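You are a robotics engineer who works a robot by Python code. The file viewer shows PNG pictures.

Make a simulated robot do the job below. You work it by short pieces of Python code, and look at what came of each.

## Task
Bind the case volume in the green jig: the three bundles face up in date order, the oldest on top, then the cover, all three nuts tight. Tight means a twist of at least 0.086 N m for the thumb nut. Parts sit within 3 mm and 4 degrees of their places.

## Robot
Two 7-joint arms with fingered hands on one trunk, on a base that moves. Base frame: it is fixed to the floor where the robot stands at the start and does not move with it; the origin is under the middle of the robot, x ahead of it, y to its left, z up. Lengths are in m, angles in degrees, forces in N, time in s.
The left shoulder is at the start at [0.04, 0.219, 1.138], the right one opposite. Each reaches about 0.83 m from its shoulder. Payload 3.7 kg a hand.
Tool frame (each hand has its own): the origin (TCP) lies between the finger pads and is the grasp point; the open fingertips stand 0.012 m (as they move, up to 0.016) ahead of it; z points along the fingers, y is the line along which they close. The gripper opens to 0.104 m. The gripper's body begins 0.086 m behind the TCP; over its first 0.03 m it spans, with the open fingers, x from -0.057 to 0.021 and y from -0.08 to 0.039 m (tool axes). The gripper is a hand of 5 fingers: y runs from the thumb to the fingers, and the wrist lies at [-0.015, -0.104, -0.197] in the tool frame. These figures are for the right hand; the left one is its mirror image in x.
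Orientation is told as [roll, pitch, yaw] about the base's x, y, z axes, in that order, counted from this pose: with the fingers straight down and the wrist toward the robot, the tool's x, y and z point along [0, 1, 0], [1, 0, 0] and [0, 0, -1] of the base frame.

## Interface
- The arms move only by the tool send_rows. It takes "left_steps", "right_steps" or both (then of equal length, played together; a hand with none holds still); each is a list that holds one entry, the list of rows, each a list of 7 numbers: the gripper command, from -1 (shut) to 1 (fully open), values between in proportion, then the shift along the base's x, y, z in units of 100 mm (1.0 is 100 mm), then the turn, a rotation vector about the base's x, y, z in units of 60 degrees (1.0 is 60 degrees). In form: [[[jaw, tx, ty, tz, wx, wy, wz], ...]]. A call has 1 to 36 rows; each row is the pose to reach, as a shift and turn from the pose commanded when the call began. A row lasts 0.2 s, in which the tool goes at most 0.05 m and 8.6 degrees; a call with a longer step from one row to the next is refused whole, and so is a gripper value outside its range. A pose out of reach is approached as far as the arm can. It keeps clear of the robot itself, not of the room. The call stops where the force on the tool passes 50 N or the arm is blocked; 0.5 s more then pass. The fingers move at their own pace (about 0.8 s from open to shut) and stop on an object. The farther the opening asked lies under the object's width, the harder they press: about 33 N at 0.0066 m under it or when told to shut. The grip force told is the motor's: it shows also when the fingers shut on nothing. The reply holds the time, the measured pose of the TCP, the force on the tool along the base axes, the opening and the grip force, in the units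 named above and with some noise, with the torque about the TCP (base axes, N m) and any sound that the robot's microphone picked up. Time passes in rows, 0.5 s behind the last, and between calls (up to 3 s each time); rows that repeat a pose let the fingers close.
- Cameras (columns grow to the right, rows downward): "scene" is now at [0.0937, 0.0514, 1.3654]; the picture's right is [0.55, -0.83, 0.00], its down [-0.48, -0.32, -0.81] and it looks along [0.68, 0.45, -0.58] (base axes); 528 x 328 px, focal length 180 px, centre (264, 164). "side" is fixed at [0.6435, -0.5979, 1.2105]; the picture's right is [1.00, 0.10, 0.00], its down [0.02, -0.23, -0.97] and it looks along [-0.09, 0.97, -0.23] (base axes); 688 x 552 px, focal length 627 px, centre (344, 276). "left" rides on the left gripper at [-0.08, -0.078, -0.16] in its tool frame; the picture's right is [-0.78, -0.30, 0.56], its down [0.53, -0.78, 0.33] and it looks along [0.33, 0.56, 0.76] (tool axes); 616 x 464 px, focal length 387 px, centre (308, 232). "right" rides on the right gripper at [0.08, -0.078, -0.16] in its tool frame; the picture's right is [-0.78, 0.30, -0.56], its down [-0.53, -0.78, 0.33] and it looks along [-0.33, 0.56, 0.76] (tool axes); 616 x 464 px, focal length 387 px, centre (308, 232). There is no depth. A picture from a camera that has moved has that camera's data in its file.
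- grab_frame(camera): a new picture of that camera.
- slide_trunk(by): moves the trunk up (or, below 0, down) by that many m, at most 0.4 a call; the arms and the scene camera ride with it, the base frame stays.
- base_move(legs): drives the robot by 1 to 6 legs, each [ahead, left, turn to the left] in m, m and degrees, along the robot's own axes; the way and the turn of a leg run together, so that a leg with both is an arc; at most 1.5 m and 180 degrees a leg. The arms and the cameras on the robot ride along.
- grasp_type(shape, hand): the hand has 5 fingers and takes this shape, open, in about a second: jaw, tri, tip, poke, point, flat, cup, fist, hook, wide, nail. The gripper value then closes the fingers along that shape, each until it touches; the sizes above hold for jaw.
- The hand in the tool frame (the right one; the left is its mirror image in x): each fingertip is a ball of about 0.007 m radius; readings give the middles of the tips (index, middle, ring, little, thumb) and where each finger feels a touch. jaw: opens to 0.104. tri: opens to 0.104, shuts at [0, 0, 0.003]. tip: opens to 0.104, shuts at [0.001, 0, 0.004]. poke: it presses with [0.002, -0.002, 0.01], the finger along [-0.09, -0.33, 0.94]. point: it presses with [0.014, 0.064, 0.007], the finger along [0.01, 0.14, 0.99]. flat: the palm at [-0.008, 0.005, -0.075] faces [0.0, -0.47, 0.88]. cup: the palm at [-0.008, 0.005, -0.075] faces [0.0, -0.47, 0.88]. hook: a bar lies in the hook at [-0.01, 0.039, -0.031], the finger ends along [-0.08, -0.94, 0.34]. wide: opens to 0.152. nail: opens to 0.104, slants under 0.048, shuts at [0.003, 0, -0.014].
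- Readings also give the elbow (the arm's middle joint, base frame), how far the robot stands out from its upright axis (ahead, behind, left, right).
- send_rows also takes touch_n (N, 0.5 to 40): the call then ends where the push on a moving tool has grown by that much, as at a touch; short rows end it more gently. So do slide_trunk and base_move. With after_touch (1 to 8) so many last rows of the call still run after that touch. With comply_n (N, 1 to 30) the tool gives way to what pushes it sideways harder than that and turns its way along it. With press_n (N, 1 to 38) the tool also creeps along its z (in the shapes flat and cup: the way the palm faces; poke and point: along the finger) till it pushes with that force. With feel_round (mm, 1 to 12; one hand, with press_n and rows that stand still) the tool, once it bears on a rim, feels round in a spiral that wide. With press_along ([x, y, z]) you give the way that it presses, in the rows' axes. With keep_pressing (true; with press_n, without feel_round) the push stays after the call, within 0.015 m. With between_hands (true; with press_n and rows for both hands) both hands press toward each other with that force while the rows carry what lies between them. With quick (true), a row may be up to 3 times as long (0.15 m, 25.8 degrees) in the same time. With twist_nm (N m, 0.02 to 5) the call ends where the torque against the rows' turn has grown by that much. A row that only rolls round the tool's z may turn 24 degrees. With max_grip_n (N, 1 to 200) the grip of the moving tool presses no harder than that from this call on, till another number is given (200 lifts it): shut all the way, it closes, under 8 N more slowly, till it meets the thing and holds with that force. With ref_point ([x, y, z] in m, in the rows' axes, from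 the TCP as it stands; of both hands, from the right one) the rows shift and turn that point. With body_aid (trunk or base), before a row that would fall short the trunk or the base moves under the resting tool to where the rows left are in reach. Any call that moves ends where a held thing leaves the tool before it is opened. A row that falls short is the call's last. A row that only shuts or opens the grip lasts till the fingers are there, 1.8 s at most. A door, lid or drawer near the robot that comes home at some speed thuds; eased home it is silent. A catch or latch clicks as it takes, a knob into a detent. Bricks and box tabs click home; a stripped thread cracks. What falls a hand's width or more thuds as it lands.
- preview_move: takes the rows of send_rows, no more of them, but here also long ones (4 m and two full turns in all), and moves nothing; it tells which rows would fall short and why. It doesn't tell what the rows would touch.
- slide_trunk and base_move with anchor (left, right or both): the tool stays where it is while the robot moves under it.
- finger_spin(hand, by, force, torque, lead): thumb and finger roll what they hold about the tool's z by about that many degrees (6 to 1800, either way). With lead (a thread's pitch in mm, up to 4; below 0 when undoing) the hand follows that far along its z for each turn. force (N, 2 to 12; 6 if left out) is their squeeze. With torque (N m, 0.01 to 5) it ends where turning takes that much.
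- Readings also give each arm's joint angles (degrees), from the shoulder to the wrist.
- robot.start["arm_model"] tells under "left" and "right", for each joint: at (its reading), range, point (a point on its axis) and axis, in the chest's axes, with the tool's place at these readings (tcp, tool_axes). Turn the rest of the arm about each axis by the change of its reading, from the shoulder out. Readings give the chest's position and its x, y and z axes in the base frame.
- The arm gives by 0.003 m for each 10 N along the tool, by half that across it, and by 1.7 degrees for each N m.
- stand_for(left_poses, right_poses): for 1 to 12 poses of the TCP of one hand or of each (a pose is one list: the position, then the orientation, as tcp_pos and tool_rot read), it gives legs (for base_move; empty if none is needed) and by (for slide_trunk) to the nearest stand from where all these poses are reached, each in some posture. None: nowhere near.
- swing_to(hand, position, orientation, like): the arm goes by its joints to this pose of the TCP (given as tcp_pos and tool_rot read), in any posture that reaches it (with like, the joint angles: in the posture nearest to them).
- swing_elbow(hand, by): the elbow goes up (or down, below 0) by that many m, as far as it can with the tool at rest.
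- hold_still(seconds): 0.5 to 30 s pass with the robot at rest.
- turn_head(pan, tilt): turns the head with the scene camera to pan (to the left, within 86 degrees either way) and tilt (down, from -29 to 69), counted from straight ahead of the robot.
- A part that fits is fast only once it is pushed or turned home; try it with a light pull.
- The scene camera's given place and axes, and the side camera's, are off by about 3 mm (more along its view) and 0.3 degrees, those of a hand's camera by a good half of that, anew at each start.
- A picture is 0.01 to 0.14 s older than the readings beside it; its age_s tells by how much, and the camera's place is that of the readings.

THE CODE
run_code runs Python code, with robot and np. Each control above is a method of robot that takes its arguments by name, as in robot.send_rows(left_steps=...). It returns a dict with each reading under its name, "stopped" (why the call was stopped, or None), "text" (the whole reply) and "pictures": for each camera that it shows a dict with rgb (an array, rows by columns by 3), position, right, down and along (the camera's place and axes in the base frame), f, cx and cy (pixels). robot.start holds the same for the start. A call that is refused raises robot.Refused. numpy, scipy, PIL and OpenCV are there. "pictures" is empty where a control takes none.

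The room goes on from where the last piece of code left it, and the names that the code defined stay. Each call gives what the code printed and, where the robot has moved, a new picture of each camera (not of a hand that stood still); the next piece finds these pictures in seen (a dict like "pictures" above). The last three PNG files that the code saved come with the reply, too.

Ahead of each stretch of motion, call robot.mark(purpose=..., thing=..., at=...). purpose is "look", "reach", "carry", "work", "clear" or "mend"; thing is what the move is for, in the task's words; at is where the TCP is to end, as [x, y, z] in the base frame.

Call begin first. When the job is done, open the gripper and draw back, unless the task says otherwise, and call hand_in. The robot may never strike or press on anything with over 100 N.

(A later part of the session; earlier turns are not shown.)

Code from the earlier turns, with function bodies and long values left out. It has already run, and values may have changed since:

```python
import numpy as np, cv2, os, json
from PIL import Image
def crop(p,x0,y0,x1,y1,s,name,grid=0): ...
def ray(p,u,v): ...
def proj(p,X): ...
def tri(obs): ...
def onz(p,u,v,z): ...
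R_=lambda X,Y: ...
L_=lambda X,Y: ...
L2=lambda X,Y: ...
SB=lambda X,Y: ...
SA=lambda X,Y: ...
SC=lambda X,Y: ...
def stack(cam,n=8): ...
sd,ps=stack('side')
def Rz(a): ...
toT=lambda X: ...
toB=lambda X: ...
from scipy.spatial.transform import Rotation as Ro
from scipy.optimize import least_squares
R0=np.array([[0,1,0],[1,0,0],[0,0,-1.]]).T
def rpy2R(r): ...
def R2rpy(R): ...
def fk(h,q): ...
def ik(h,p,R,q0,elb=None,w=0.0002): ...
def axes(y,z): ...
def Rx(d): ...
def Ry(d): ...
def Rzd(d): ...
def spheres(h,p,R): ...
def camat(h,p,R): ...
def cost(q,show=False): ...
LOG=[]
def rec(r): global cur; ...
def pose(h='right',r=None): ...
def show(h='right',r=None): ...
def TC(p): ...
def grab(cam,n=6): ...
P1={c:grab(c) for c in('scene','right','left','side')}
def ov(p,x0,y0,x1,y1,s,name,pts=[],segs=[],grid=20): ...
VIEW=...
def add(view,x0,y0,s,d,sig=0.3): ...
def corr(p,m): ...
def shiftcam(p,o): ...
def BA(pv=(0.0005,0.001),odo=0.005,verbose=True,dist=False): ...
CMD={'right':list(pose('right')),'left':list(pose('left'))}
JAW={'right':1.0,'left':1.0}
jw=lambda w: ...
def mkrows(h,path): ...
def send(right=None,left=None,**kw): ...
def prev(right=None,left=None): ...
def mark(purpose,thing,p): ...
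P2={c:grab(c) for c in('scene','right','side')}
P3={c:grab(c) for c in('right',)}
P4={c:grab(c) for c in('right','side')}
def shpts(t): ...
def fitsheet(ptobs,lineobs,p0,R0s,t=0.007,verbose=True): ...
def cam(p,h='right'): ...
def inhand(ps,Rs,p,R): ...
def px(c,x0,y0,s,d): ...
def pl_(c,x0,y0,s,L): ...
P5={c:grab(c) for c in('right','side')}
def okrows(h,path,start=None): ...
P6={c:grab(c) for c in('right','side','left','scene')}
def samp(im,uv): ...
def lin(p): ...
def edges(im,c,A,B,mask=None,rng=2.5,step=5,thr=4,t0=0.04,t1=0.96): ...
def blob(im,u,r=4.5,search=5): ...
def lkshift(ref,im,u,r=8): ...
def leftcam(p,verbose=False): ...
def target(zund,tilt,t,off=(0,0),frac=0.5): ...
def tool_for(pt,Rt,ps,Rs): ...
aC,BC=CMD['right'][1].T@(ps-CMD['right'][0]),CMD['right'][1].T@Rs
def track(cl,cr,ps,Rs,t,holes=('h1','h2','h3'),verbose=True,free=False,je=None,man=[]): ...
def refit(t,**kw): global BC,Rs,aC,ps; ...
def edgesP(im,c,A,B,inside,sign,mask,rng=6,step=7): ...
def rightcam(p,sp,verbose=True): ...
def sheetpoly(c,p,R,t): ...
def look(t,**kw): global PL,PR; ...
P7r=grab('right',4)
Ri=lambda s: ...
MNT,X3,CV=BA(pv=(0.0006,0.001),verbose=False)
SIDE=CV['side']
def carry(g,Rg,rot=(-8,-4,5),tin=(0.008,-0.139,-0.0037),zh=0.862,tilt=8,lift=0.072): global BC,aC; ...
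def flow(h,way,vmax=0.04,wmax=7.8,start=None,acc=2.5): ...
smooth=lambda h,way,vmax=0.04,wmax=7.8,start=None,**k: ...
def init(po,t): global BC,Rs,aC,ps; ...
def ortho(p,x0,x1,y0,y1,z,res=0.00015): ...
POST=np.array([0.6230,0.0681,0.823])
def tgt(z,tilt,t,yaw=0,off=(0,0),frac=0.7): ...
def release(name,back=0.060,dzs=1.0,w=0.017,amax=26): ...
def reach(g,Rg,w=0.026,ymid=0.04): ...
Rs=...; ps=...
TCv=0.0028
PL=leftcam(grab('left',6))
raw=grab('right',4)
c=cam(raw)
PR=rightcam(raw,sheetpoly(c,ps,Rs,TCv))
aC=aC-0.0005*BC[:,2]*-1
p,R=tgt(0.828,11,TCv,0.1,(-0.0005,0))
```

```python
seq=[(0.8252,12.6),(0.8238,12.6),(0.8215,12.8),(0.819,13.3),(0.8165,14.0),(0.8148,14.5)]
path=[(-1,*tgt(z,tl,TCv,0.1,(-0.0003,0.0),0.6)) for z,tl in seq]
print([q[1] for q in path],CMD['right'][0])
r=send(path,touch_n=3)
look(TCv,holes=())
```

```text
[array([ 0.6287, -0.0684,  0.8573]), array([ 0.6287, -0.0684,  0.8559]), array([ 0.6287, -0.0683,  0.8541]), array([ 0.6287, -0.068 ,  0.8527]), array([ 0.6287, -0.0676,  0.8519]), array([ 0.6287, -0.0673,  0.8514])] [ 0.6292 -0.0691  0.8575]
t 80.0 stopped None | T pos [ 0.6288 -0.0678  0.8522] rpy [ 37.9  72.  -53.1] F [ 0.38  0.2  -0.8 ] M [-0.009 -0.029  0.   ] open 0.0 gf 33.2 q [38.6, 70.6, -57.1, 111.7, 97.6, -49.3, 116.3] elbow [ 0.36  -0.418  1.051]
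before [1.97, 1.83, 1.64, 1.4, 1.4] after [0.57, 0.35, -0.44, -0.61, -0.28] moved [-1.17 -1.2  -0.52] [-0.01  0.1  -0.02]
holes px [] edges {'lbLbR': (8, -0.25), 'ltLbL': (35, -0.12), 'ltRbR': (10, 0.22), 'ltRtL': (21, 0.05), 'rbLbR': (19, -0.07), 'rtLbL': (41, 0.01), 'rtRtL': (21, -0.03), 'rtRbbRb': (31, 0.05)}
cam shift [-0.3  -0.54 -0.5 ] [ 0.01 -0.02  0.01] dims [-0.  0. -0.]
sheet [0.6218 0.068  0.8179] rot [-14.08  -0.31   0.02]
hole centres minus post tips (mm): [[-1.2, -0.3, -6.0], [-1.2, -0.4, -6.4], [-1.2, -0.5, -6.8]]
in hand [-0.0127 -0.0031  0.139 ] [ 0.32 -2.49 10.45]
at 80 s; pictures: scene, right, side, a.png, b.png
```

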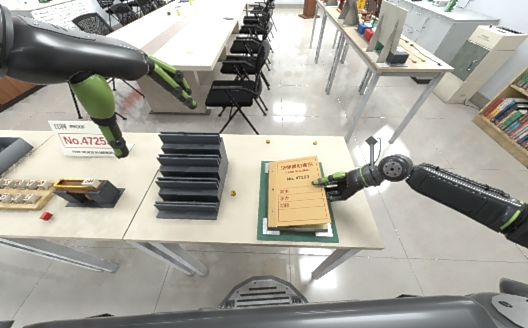

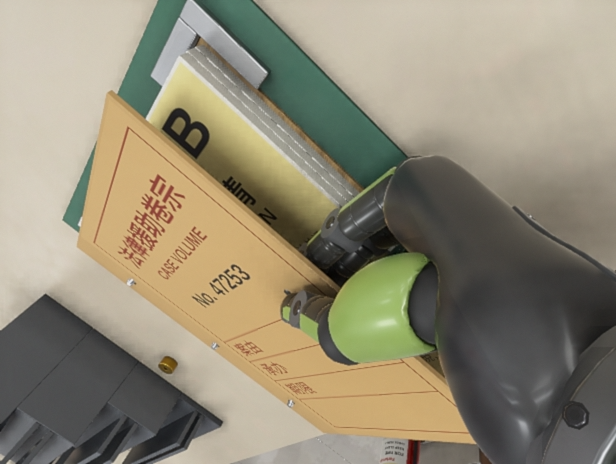

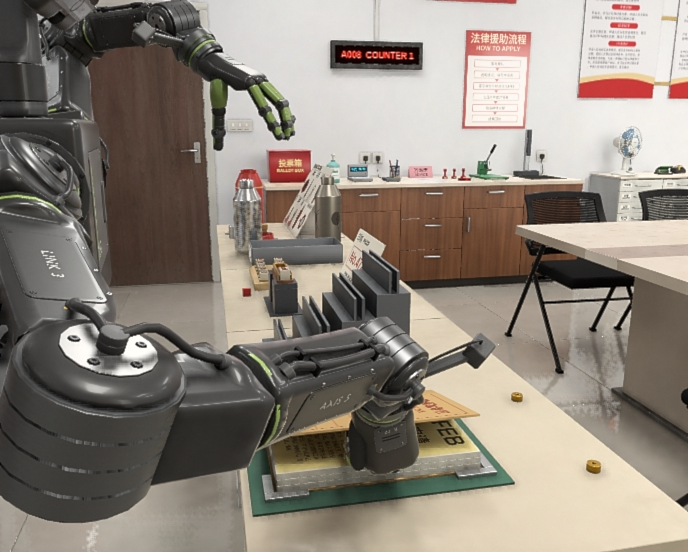

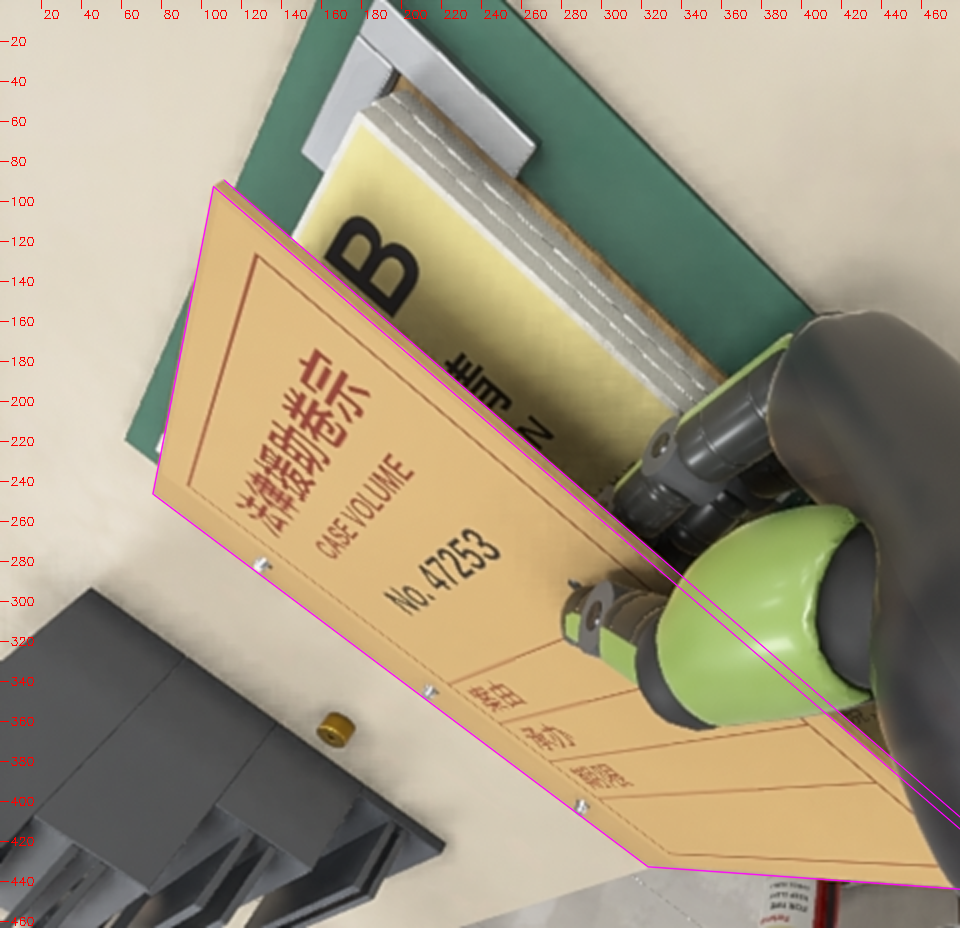

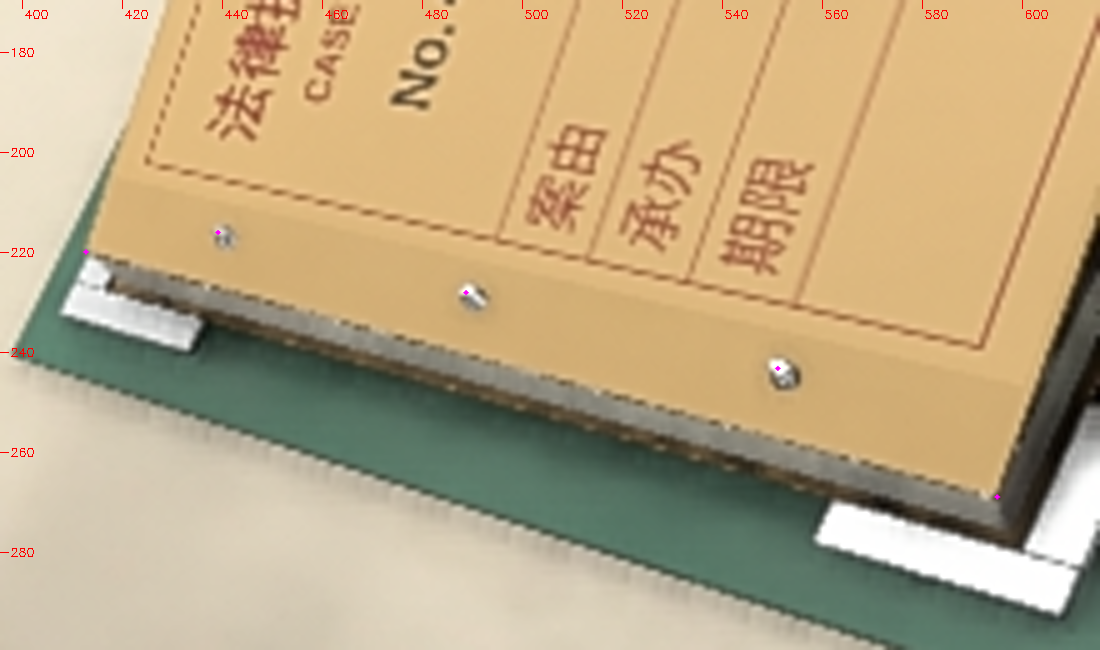

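```python
r=release('the cover',back=0.054,amax=17,dzs=0.75,w=0.014)
PL=leftcam(grab('left',6));P8r=grab('right',4);PR=cam(P8r)
crop(PL,376,120,616,320,4.5,'a.png',20);ov(PR,0,280,300,464,4,'b.png',[POST+[a,0,0.812-POST[2]] for a in(0.08,0,-0.08)]+[POST+[a,0,0] for a in(0.08,0,-0.08)])
crop(P6['right'],40,100,76,136,24,'c.png',10)
```

```text
t 82.9 stopped None | T pos [ 0.6286 -0.1236  0.842 ] rpy [ 19.3  56.8 -70.2] F [ 0.1  -0.03  0.3 ] M [0.006 0.019 0.02 ] open 0.0139 gf 0.0 q [44.0, 73.3, -58.5, 113.8, 85.1, -62.0, 123.9] elbow [ 0.361 -0.424  1.068]
at 83 s; pictures: scene, right, side, a.png, b.png, c.png
```

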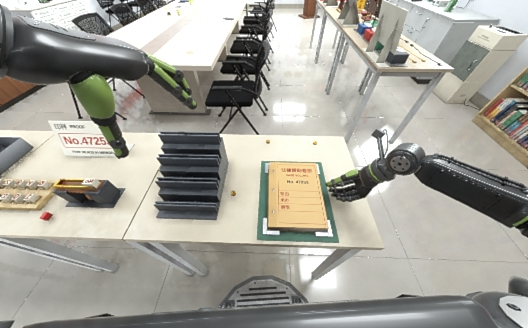

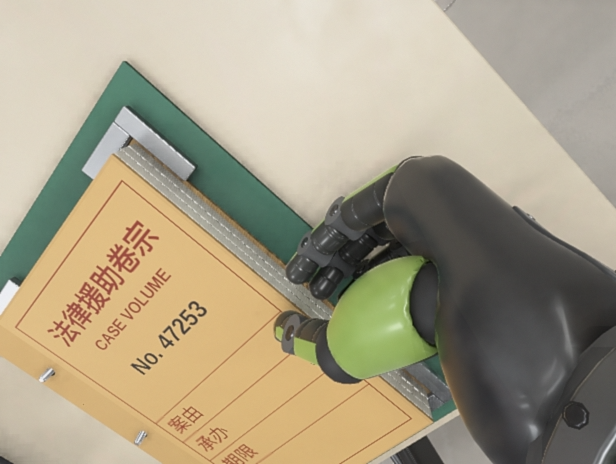

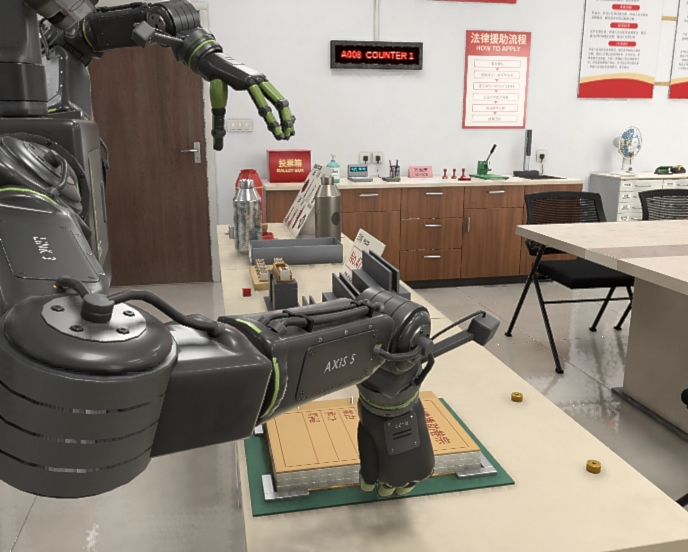

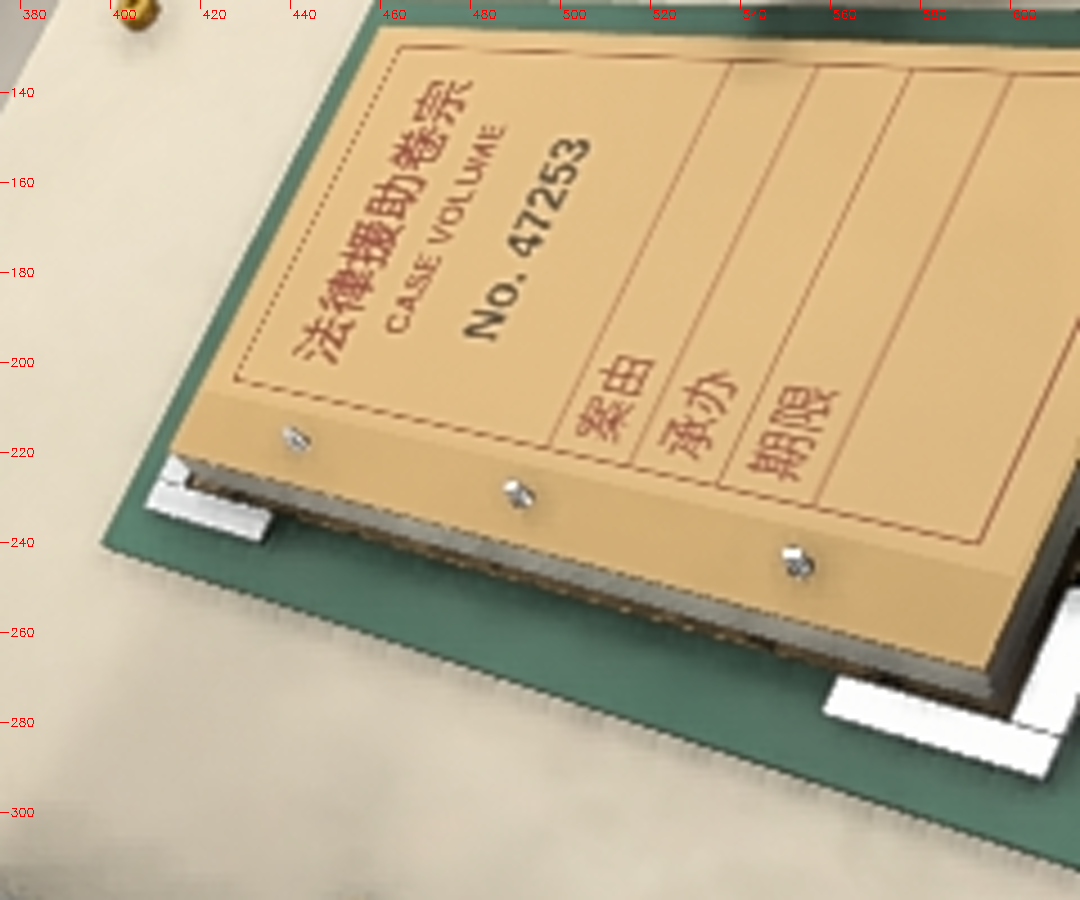

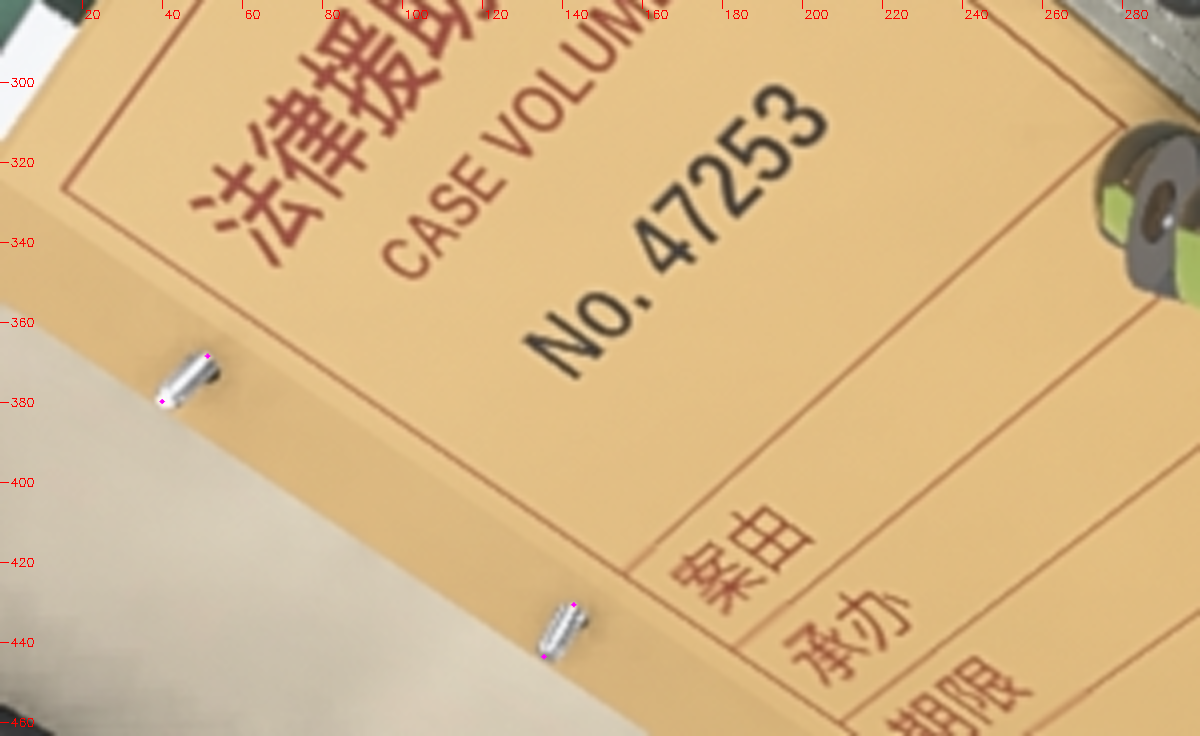

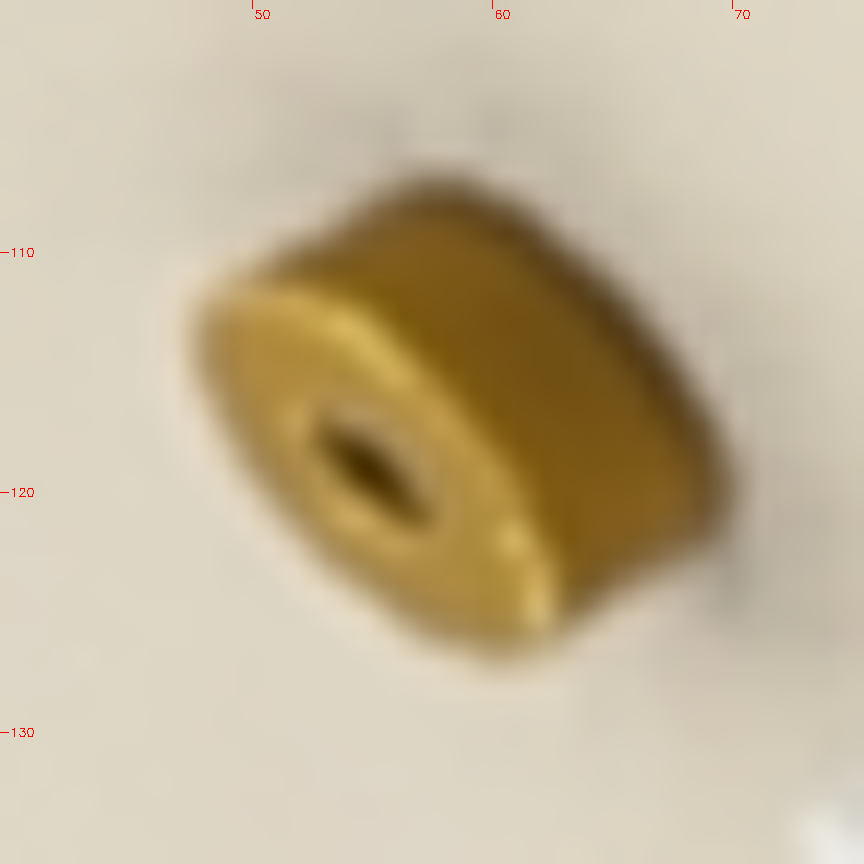

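```python
def nutmask(p,u,r):
    im=lin(p);x0,y0=max(0,int(u[0])-r),max(0,int(u[1])-r);w=im[y0:y0+2*r,x0:x0+2*r]
    w=cv2.resize(w,None,fx=6,fy=6,interpolation=cv2.INTER_CUBIC);b=w[...,2]
    bg=np.median(np.r_[b[0],b[-1],b[:,0],b[:,-1]]);fg=np.percentile(b,6);m=(b<(bg*0.85+fg)/2).astype(np.uint8)
    cs,_=cv2.findContours(m,cv2.RETR_EXTERNAL,cv2.CHAIN_APPROX_NONE);c=max(cs,key=cv2.contourArea)
    return (cv2.convexHull(c).reshape(-1,2)+.5)/6+[x0,y0]
AN=np.linspace(0,2*np.pi,48,endpoint=False);DIR=np.c_[np.cos(AN),np.sin(AN)]
def cyl(c,r,h,ax=np.array([0,0,1.]),ch=0.0007):
    e1=np.cross(ax,[1,0,0.]);e1/=np.linalg.norm(e1);e2=np.cross(ax,e1);ring=DIR[:,:1]*e1+DIR[:,1:]*e2
    return np.concatenate([c+ring*rr+ax*z for rr,z in((r-ch,0),(r,ch),(r,h-ch),(r-ch,h))])
def sup(U): return (U@DIR.T).max(0)
sdv=dict(SIDE);sdv['rgb']=sd['rgb']
def wc(v): q=dict(CV[v]);q['rgb']=VIEW[v][0]['rgb'];return q
NO={'nA':[(wc('l6'),12),(wc('r1'),12),(wc('l0'),12),(sdv,9)],'nB':[(wc('r6'),15),(wc('l6'),9),(wc('r1'),9),(wc('r0'),9),(sdv,10)],'nC':[(wc('l6'),9),(wc('r0'),9),(wc('l0'),9),(sdv,12)]}
Hs={k:[(p,sup(nutmask(p,proj(p,X3[k]-[0,0,0.005]),r))) for p,r in v] for k,v in NO.items()}
def f(x):
    return np.concatenate([sup(proj(p,cyl(np.array([*x[3+2*i:5+2*i],x[2]]),x[0],x[1])))-s for i,k in enumerate(NO) for p,s in Hs[k]])
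s=least_squares(f,np.r_[0.0085,0.009,0.781,np.concatenate([X3[k][:2] for k in NO])],x_scale=1e-3,loss='soft_l1',f_scale=.3);print(s.x,np.sqrt((s.fun**2).mean()))
NUT={k:s.x[3+2*i:5+2*i] for i,k in enumerate(NO)}
for nm,P,yaws in[('nC',[0.896,-0.1226,0.795],(0,25)),('nB',[0.898,0.091,0.795],(15,35)),('nA',[0.622,0.21,0.795],(0,15)),('mid',[0.623,0.068,0.825],(0,25,50)),('near',[0.543,0.068,0.825],(0,25,50))]:
    for y in yaws:
        print(nm,y,robot.preview_move(right_steps=[mkrows('right',[(0,np.array(P)+[0,0,0.08],Rzd(y)@R0),(0,np.array(P),Rzd(y)@R0)])])['text'].split('right fingertips')[0])
```

```text
[ 0.0084  0.0094  0.7798  0.6218  0.2113  0.8984  0.0913  0.8963 -0.1227] 0.6053431745689262
nC 0 every row is in reach

nC 25 every row is in reach

nB 15 every row is in reach

nB 35 every row is in reach

nA 0 every row is in reach

nA 15 every row is in reach

mid 0 every row is in reach

mid 25 every row is in reach

mid 50 every row is in reach

near 0 every row is in reach

near 25 every row is in reach

near 50 every row is in reach
at 83 s; pictures: scene, side
```

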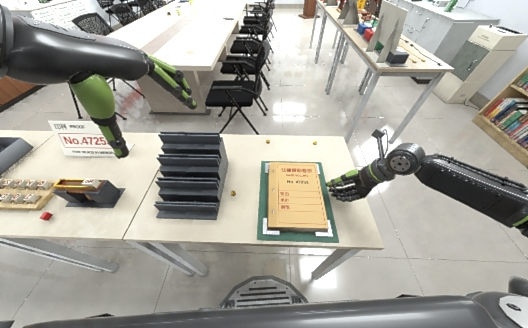

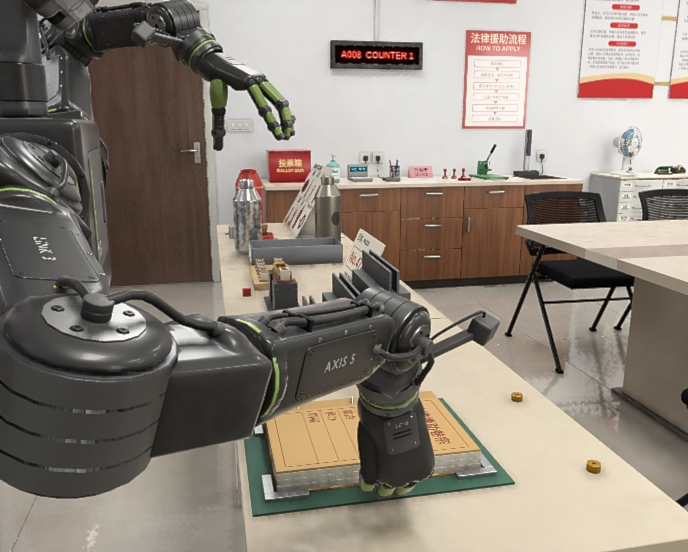

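```python
RN=Rzd(15)@R0
p,R=CMD['right'];rv=Ro.from_matrix(RN@R.T).as_rotvec();Ri=lambda s:Ro.from_rotvec(rv*s).as_matrix()@R
aboveC=np.array([*NUT['nC'],0.835])
way=[(jw(0.02),p+[0.02,-0.006,0.04],Ri(0.17)),(0.0,np.array([0.80,-0.126,0.895]),Ri(0.68)),(0.6,aboveC,RN)]
pa=smooth('right',way,vmax=0.036);print(len(pa));r=prev(pa)
mark('reach','thumb nut (first)',[*NUT['nC'],0.791])
r=send(pa)
r=rec(robot.grasp_type(shape='tip',hand='right'));JAW['right']=1.0;print(r['text'][r['text'].find('right_tcp'):])
P9=grab('right',4);ov(cam(P9),200,180,480,464,3.5,'a.png',[[*NUT['nC'],0.7892]])
PS=dict(SIDE);PS['rgb']=grab('side',4)['rgb'];crop(PS,480,300,688,500,5,'b.png',20)
```

```text
17
every row is in reach
right fingertips at the last pose, as now bent (base frame): [[0.901, 0.16, 0.831], [0.91, 0.146, 0.831], [0.919, 0.133, 0.835], [0.928, 0.121, 0.847], [0.88, 0.14, 0.832]]
t 87.2 stopped None | T pos [ 0.8954 -0.1234  0.8355] rpy [-0.1  0.2 14.9] F [ 0.39 -0.44 -0.4 ] M [0.013 0.007 0.   ] open 0.0839 gf 0.0 q [68.1, 33.8, -66.1, 57.0, 61.5, -53.0, 12.1] elbow [ 0.523 -0.272  1.048]
right_tcp_pos: [0.8916, 0.1484, 0.8357]
right_tool_rot: [-0.2, 0.2, 32.0]
right_force: [0.1, -0.6, 0.0]
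right_torque: [0.02, 0.0, -0.01]
right_opening: 0.095
right_gripper_force: 0.0
right_shape: tip
right_fingertips: [[-0.0007, 0.0549, 0.0028], [-0.0089, -0.0035, -0.0425], [-0.0259, -0.0071, -0.0531], [-0.0371, -0.0095, -0.0559], [0.0001, -0.0596, 0.0022]]
right_joint angles: [68.1, 33.8, -66.1, 57.1, 61.4, -53.0, 12.2]
right_elbow: [0.5801, -0.1041, 1.0475]
trunk travel left (down, up): [-0.375, 0.096]
robot x, y, heading: [0.1596, 0.1385, 22.1]
stands out: [0.744, 0.359, 0.529, 0.452]
chest position: [0.1626, 0.1391, 1.1404]
chest axes: [[0.9258, 0.3781, -0.0015], [-0.3781, 0.9258, 0.0], [0.0014, 0.0005, 1.0]]
head pan, tilt: [-3.1, 50.0]
at 90 s; pictures: scene, right, side, a.png, b.png
```

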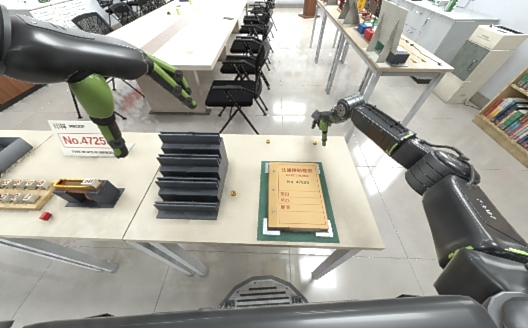

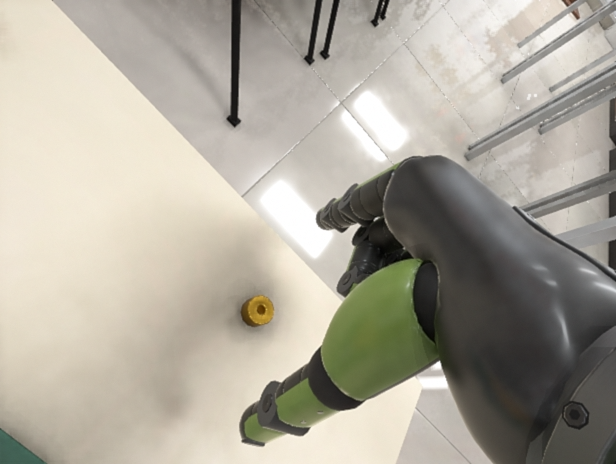

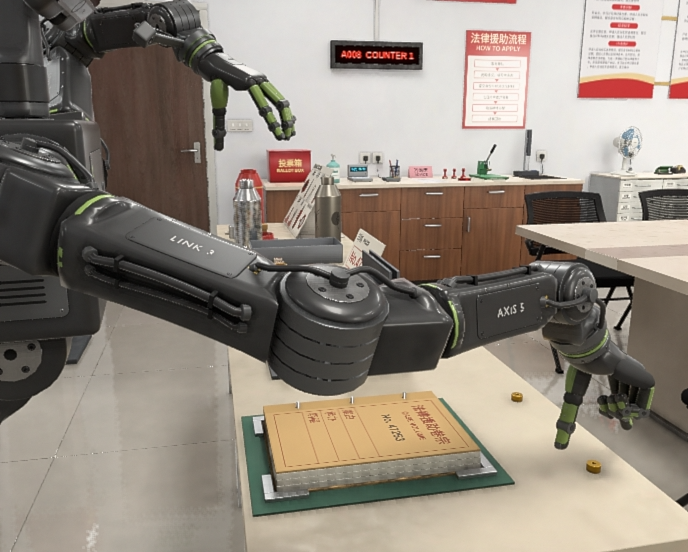

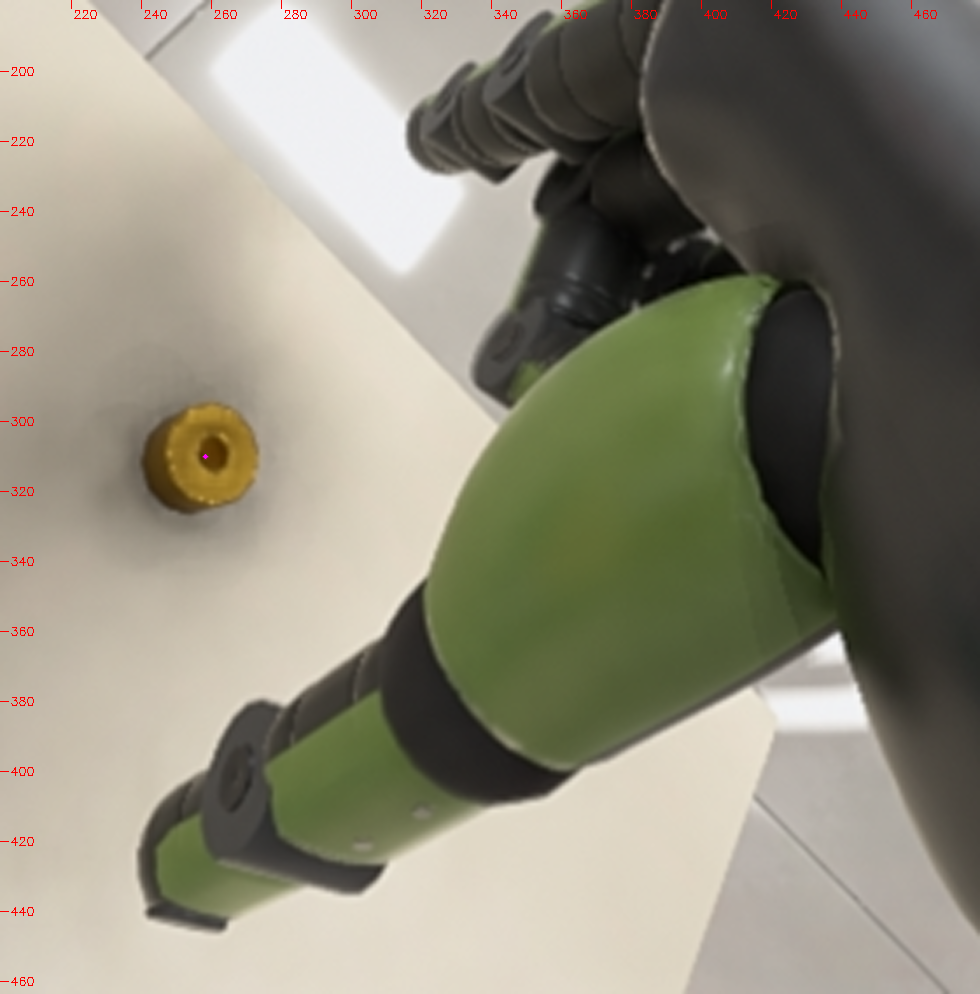

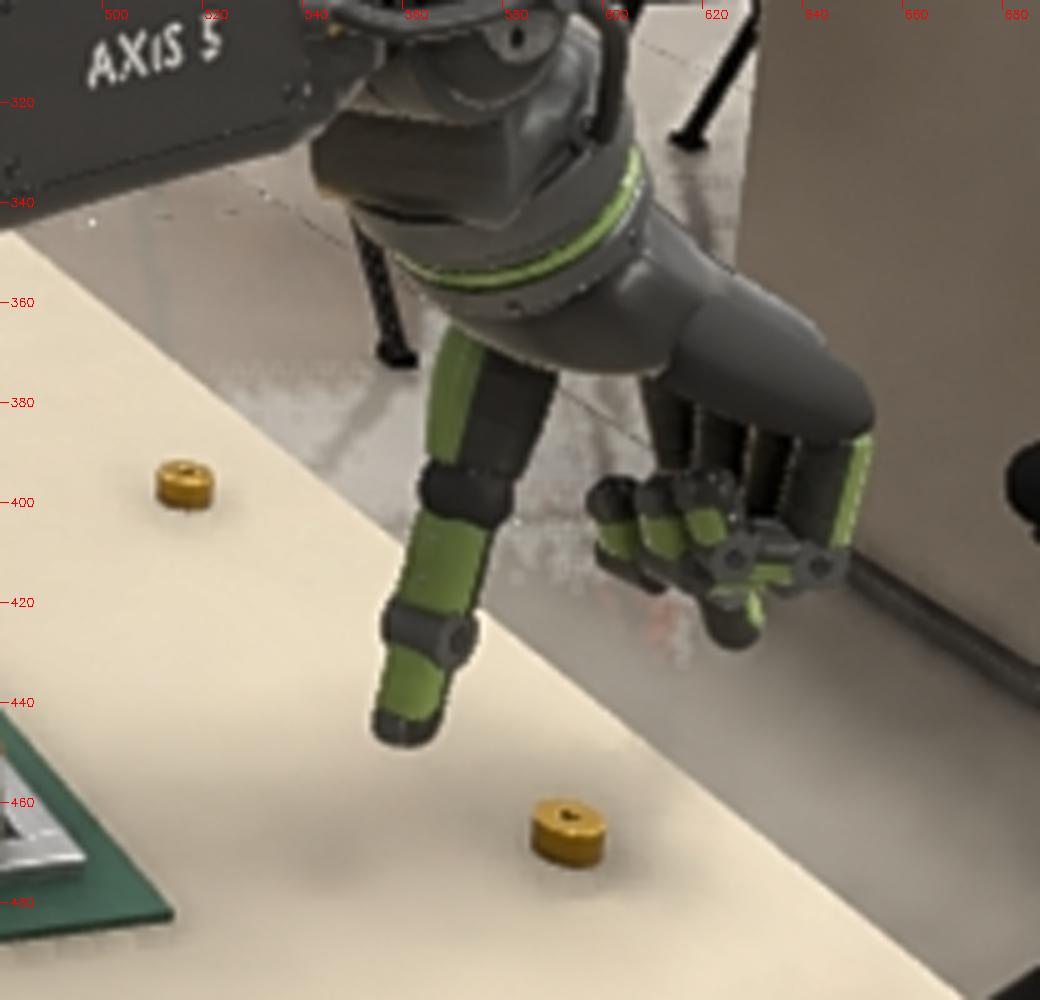

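```python
def ctool(p,r):
    pp,R=pose('right',r);return R.T@(p['position']-pp),R.T@np.stack([p['right'],p['down'],p['along']],1)
print(ctool(P9,cur)[0],ctool(P8r,LOG[-3])[0])
for l in LOG[-12:]: print(l['t'],end=' ')
def nutpos(p,X,z0=0.7798,r=24):
    s_=sup(nutmask(p,proj(p,X),r))
    s=least_squares(lambda x:sup(proj(p,cyl(np.array([x[0],x[1],z0]),x[2],x[3])))-s_,np.r_[X[:2],.0085,.0094],x_scale=1e-3,loss='soft_l1',f_scale=.3);return s.x,np.sqrt((s.fun**2).mean())
c=cam(P9);print();print(nutpos(c,np.array([*NUT['nC'],0.785])),onz(c,260.9,309.4,0.7892),pose()[0],CMD['right'][0])
# fingertips as the camera sees them
p,R=pose();tips=[p+R@np.array(t) for t in cur['right_fingertips']]
im=ov(c,220,170,400,464,3.5,'a.png',[tips[0],tips[4]])
for t in(tips[0],tips[4]):
    u=proj(c,t);rr=0.007*c['f']/((t-c['position'])@c['along']);cv2.circle(im,(int((u[0]-220)*3.5),int((u[1]-170)*3.5)),int(rr*3.5),(255,0,255),1)
Image.fromarray(im).save('a.png')
```

```text
[ 0.0776 -0.0778 -0.1606] [ 0.08   -0.0785 -0.1601]
59.0 60.4 61.9 64.9 69.9 71.4 76.8 78.3 80.0 82.9 87.2 88.1 
(array([ 0.8969, -0.1232,  0.0086,  0.0114]), np.float64(0.14136122425477785)) [ 0.8978 -0.1235  0.7892] [ 0.8954 -0.1235  0.8357] [ 0.8963 -0.1227  0.835 ]
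at 90 s; pictures: a.png
```

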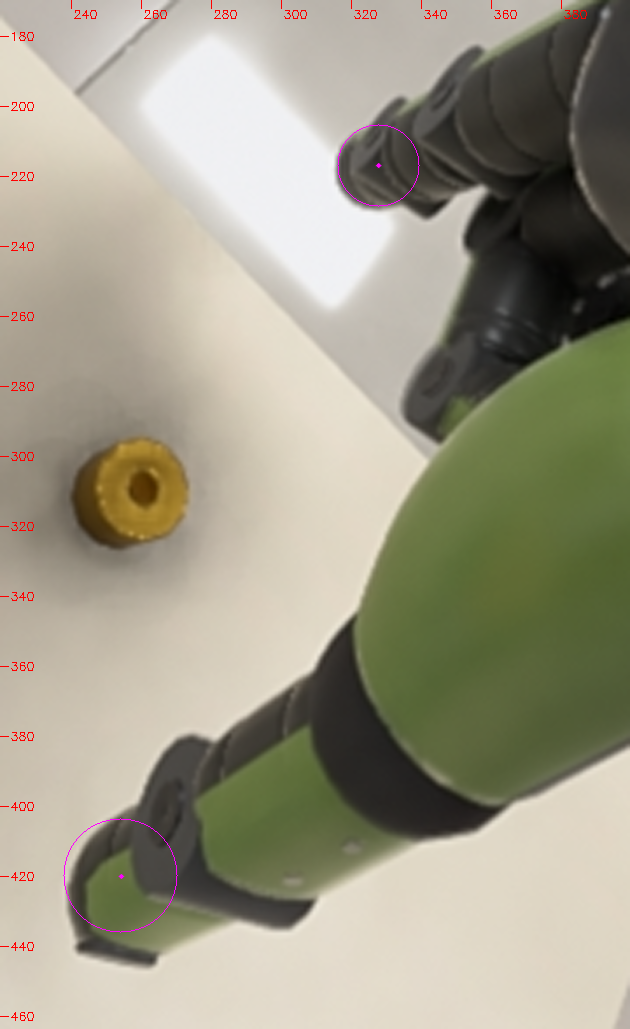

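```python
def near(t): return min(LOG,key=lambda l:abs(l['t']-t))
pairs=[(P1['right'],3.7),(P2['right'],7.8),(P3['right'],10.9),(P4['right'],12.6),(P5['right'],14.2),(P6['right'],19.1),(P7r,25.7),(P8r,82.9),(P9,88.1),(P9,87.2)]
cs=[ctool(p,near(t)) for p,t in pairs];CP=np.mean([c[0] for c in cs],0);CR=Ro.from_matrix([c[1] for c in cs]).mean().as_matrix()
print(CP,np.std([c[0] for c in cs],0))
CP=(CP+np.array([0.08,-0.078,-0.16]))/2
def tpose(p):
    R=np.stack([p['right'],p['down'],p['along']],1)@CR.T;return p['position']-R@CP,R
pt,Rt=tpose(P9);print('tool by camera',pt,R2rpy(Rt));OFF=pt-CMD['right'][0];print(OFF)
tC=np.array([0.8969,-0.1232,0.7885])-RN@[0.0007,0,0]-OFF
W=jw(0.029)
path=[(0.3,tC+[0,0,0.038],RN),(-0.1,tC+[0,0,0.028],RN),(W,tC+[0,0,0.018],RN),(W,tC+[0,0,0.010],RN),(W,tC+[0,0,0.006],RN)]+[(W,tC+[0,0,z],RN) for z in(0.004,0.003,0.002,0.001,0)]
r=send(path,touch_n=2.0)
print(r['right_fingertips'],r.get('right_touch'))
Pn=grab('right',4);print(tpose(Pn)[0]);crop(Pn,230,220,400,380,6,'a.png',20)
PS['rgb']=grab('side',4)['rgb'];crop(PS,540,400,660,490,9,'b.png',20)
```

```text
[ 0.0802 -0.0776 -0.1604] [0.0014 0.0008 0.0012]
tool by camera [ 0.896  -0.1253  0.8359] [-0.0991  0.2572 14.8934]
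[-0.0004 -0.0026  0.0009]
t 94.7 stopped stopped in row 9 (right hand): the force on the tool changed by as much as was asked; the commanded pose now lies on the row's line, as far along as the tool got | T pos [ 0.8969 -0.1208  0.7921] rpy [-0.2  0.1 14.7] F [-0.89  0.17  1.  ] M [-0.013 -0.007 -0.04 ] open 0.028 gf 0.0 q [64.8, 30.8, -65.9, 51.5, 60.7, -48.0, 9.8] elbow [ 0.523 -0.254  1.024]
[[0.0001, 0.0207, 0.0037], [-0.009, -0.0025, -0.0472], [-0.025, -0.0068, -0.0551], [-0.0356, -0.0078, -0.0626], [-0.0003, -0.0223, 0.0036]] [[0.0025, 0.023, 0.0122], None, None, None, None]
[ 0.8967 -0.1207  0.7929]
at 95 s; pictures: scene, right, side, a.png, b.png
```

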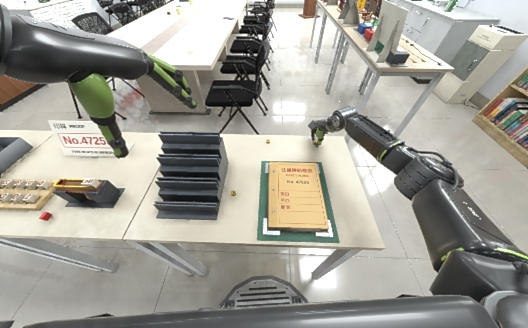

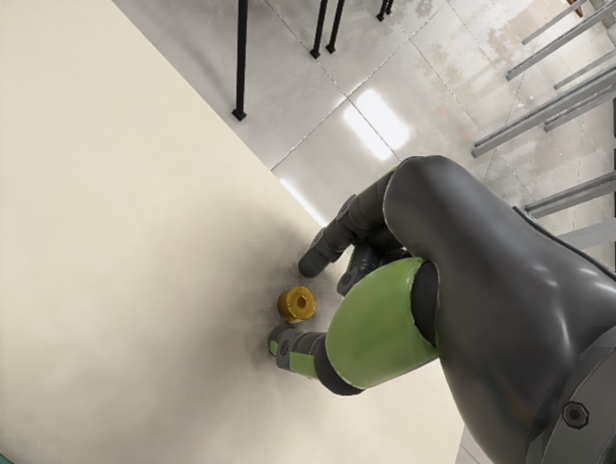

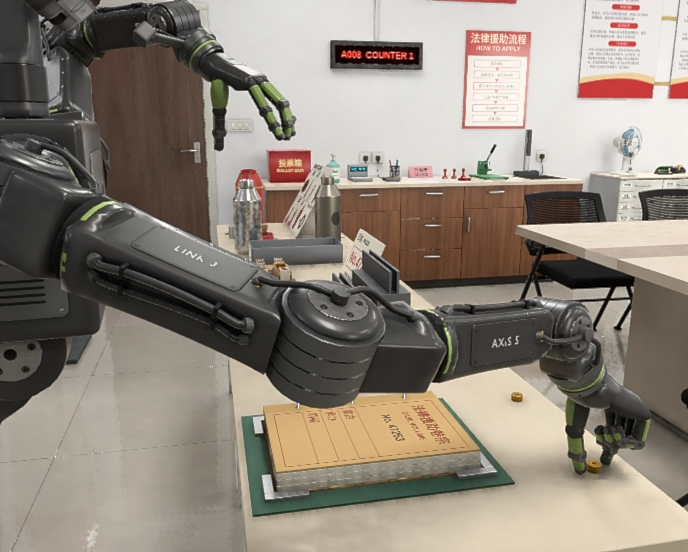

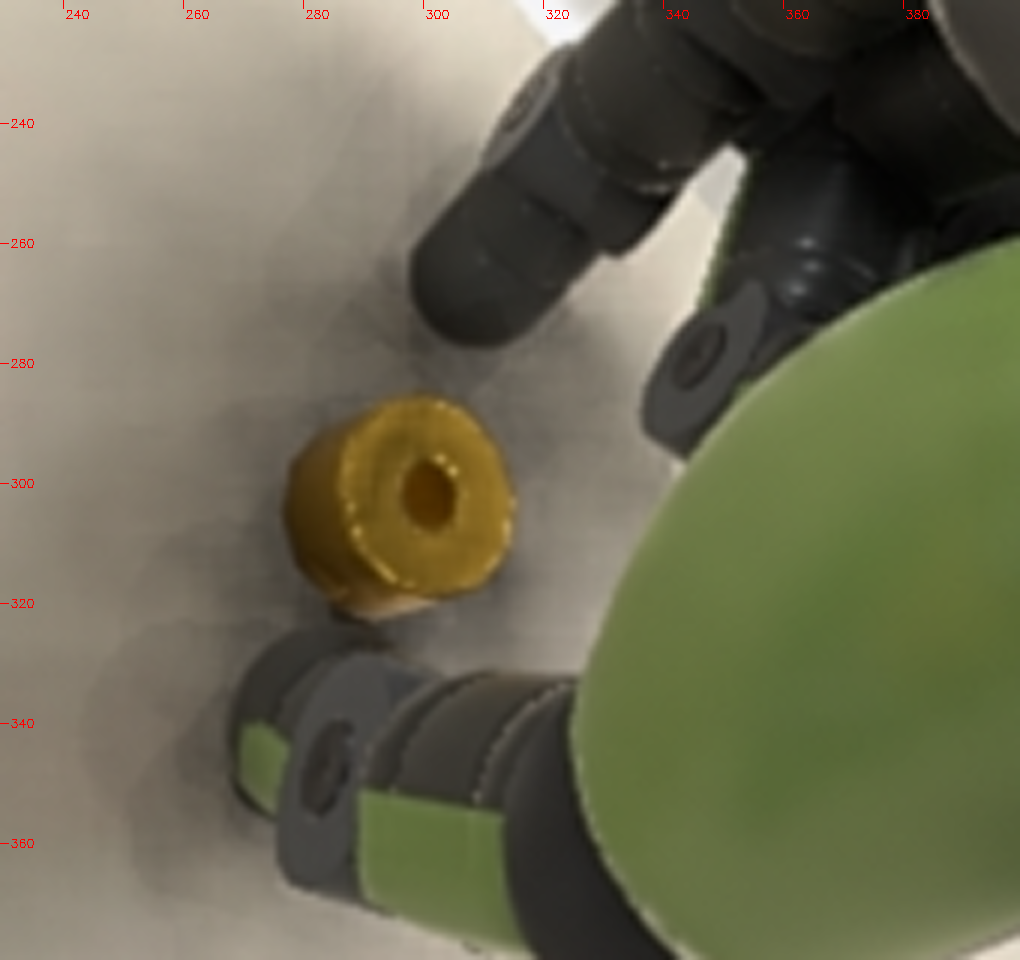

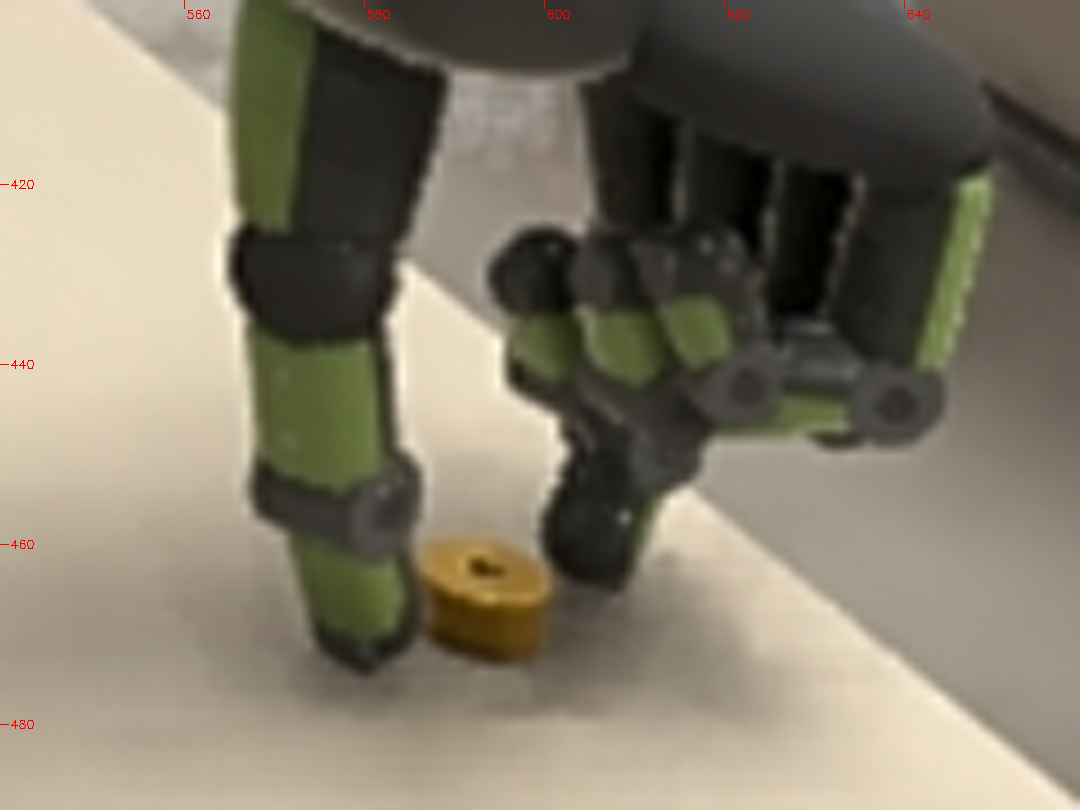

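```python
CAMT=corr(dict(position=CP,right=CR[:,0],down=CR[:,1],along=CR[:,2],f=387.2,cx=308.,cy=232.),MNT['right'])
def ct(p): q=dict(CAMT);q['rgb']=p['rgb'];return q
for z in(0.0015,0.0025,0.0035): print(z,onz(CAMT,230+430/6,220+494/6,z))
q=ct(Pn);ring=[np.array([*onz(CAMT,230+430/6,220+494/6,0.0025)[:2],z])+0.0085*np.array([np.cos(a),np.sin(a),0]) for z in(0.0025,0.0125) for a in AN]
im=ov(q,230,220,400,380,6,'a.png',ring)
for t in(cur['right_fingertips'][0],cur['right_fingertips'][4]):
    t=np.array(t);u=proj(q,t);rr=0.007*q['f']/((t-q['position'])@q['along']);cv2.circle(im,(int((u[0]-230)*6),int((u[1]-220)*6)),int(rr*6),(0,255,255),1)
Image.fromarray(im).save('a.png')
print(onz(SIDE,540+487/9,400+567/9,0.790))
```

```text
0.0015 [-0.0001 -0.0019  0.0015]
0.0025 [-0.0006 -0.0014  0.0025]
0.0035 [-0.0011 -0.0009  0.0035]
[ 0.8969 -0.1223  0.79  ]
at 95 s; pictures: a.png
```

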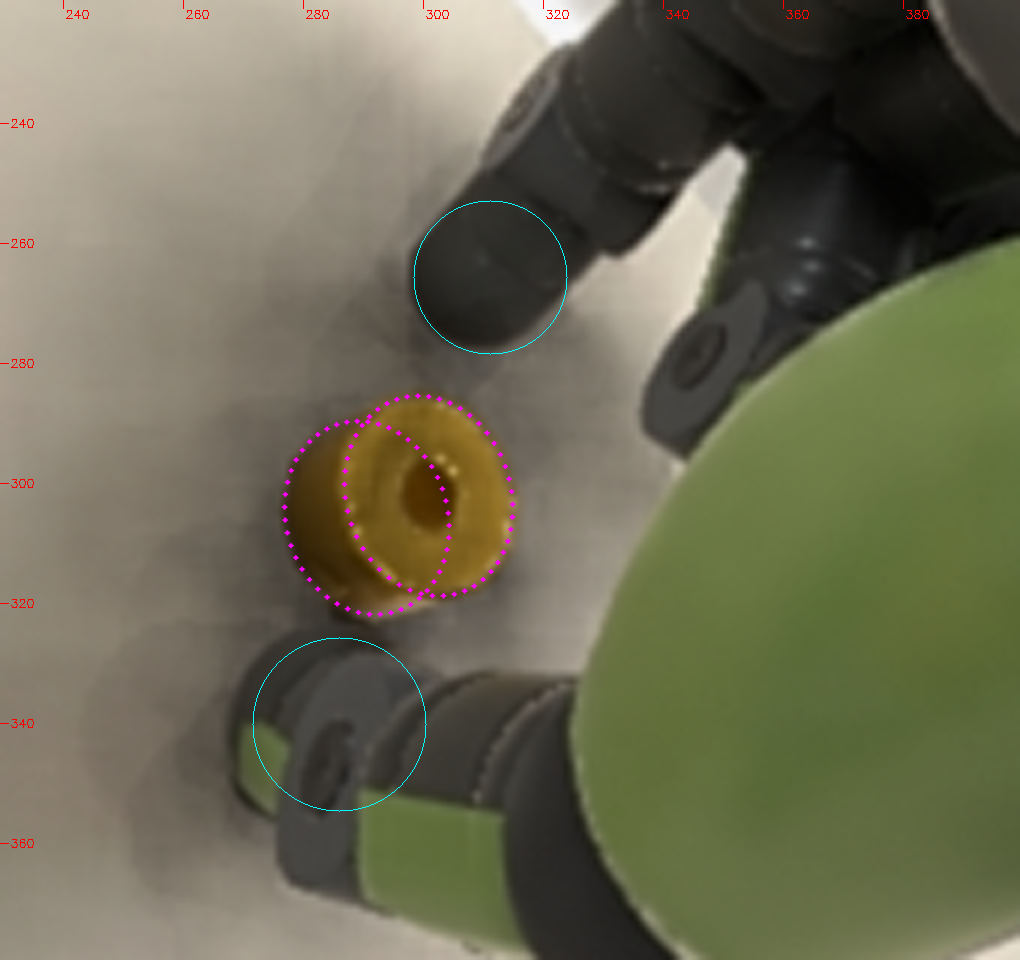

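```python
p,R=CMD['right'];R=RN;CMD['right'][1]=RN
r=send([(-1,p,R)],max_grip_n=7);print(r['right_fingertips'],r.get('right_touch'))
Pn=grab('right',4);crop(Pn,250,240,350,360,8,'a.png',20)
if r['right_opening']>0.011:
    mark('carry','thumb nut (first)',[*POST[:2],0.838])
    r=send([(-1,p+[0,0,z],R) for z in(0.006,0.014,0.022)]);print(r['right_fingertips'],r.get('right_touch'))
    Pn=grab('right',4);crop(Pn,250,240,350,360,8,'b.png',20)
    PS['rgb']=grab('side',4)['rgb'];crop(PS,550,410,640,480,12,'c.png',20)
```

```text
t 96.2 stopped None | T pos [ 0.8967 -0.1208  0.7923] rpy [-0.2  0.1 14.7] F [ 0.8  -0.46  1.2 ] M [-0.009 -0.029  0.01 ] open 0.0133 gf 7.5 q [64.8, 30.8, -65.9, 51.5, 60.7, -48.0, 9.8] elbow [ 0.523 -0.254  1.024]
[[0.0009, 0.0138, 0.0041], [-0.0084, -0.0032, -0.0519], [-0.025, -0.0078, -0.0604], [-0.0355, -0.0078, -0.0667], [0.0002, -0.0143, 0.0015]] [[0.0011, 0.0095, 0.0055], None, None, None, [-0.0011, -0.0075, 0.0029]]
t 97.2 stopped None | T pos [ 0.8961 -0.1237  0.8147] rpy [-0.2  0.2 14.7] F [-0.41  0.02 -0.7 ] M [ 0.051 -0.037 -0.02 ] open 0.0108 gf 6.9 q [66.1, 32.3, -65.3, 54.4, 60.7, -50.8, 10.8] elbow [ 0.522 -0.261  1.036]
[[0.0009, 0.0138, 0.0041], [-0.0079, -0.0037, -0.0592], [-0.0252, -0.0049, -0.0649], [-0.0373, -0.0059, -0.0702], [0.0002, -0.0137, 0.0021]] [[0.0003, 0.009, 0.0037], None, None, None, [0.0003, -0.0082, 0.0031]]
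at 97 s; pictures: scene, right, side, a.png, b.png, c.png
```

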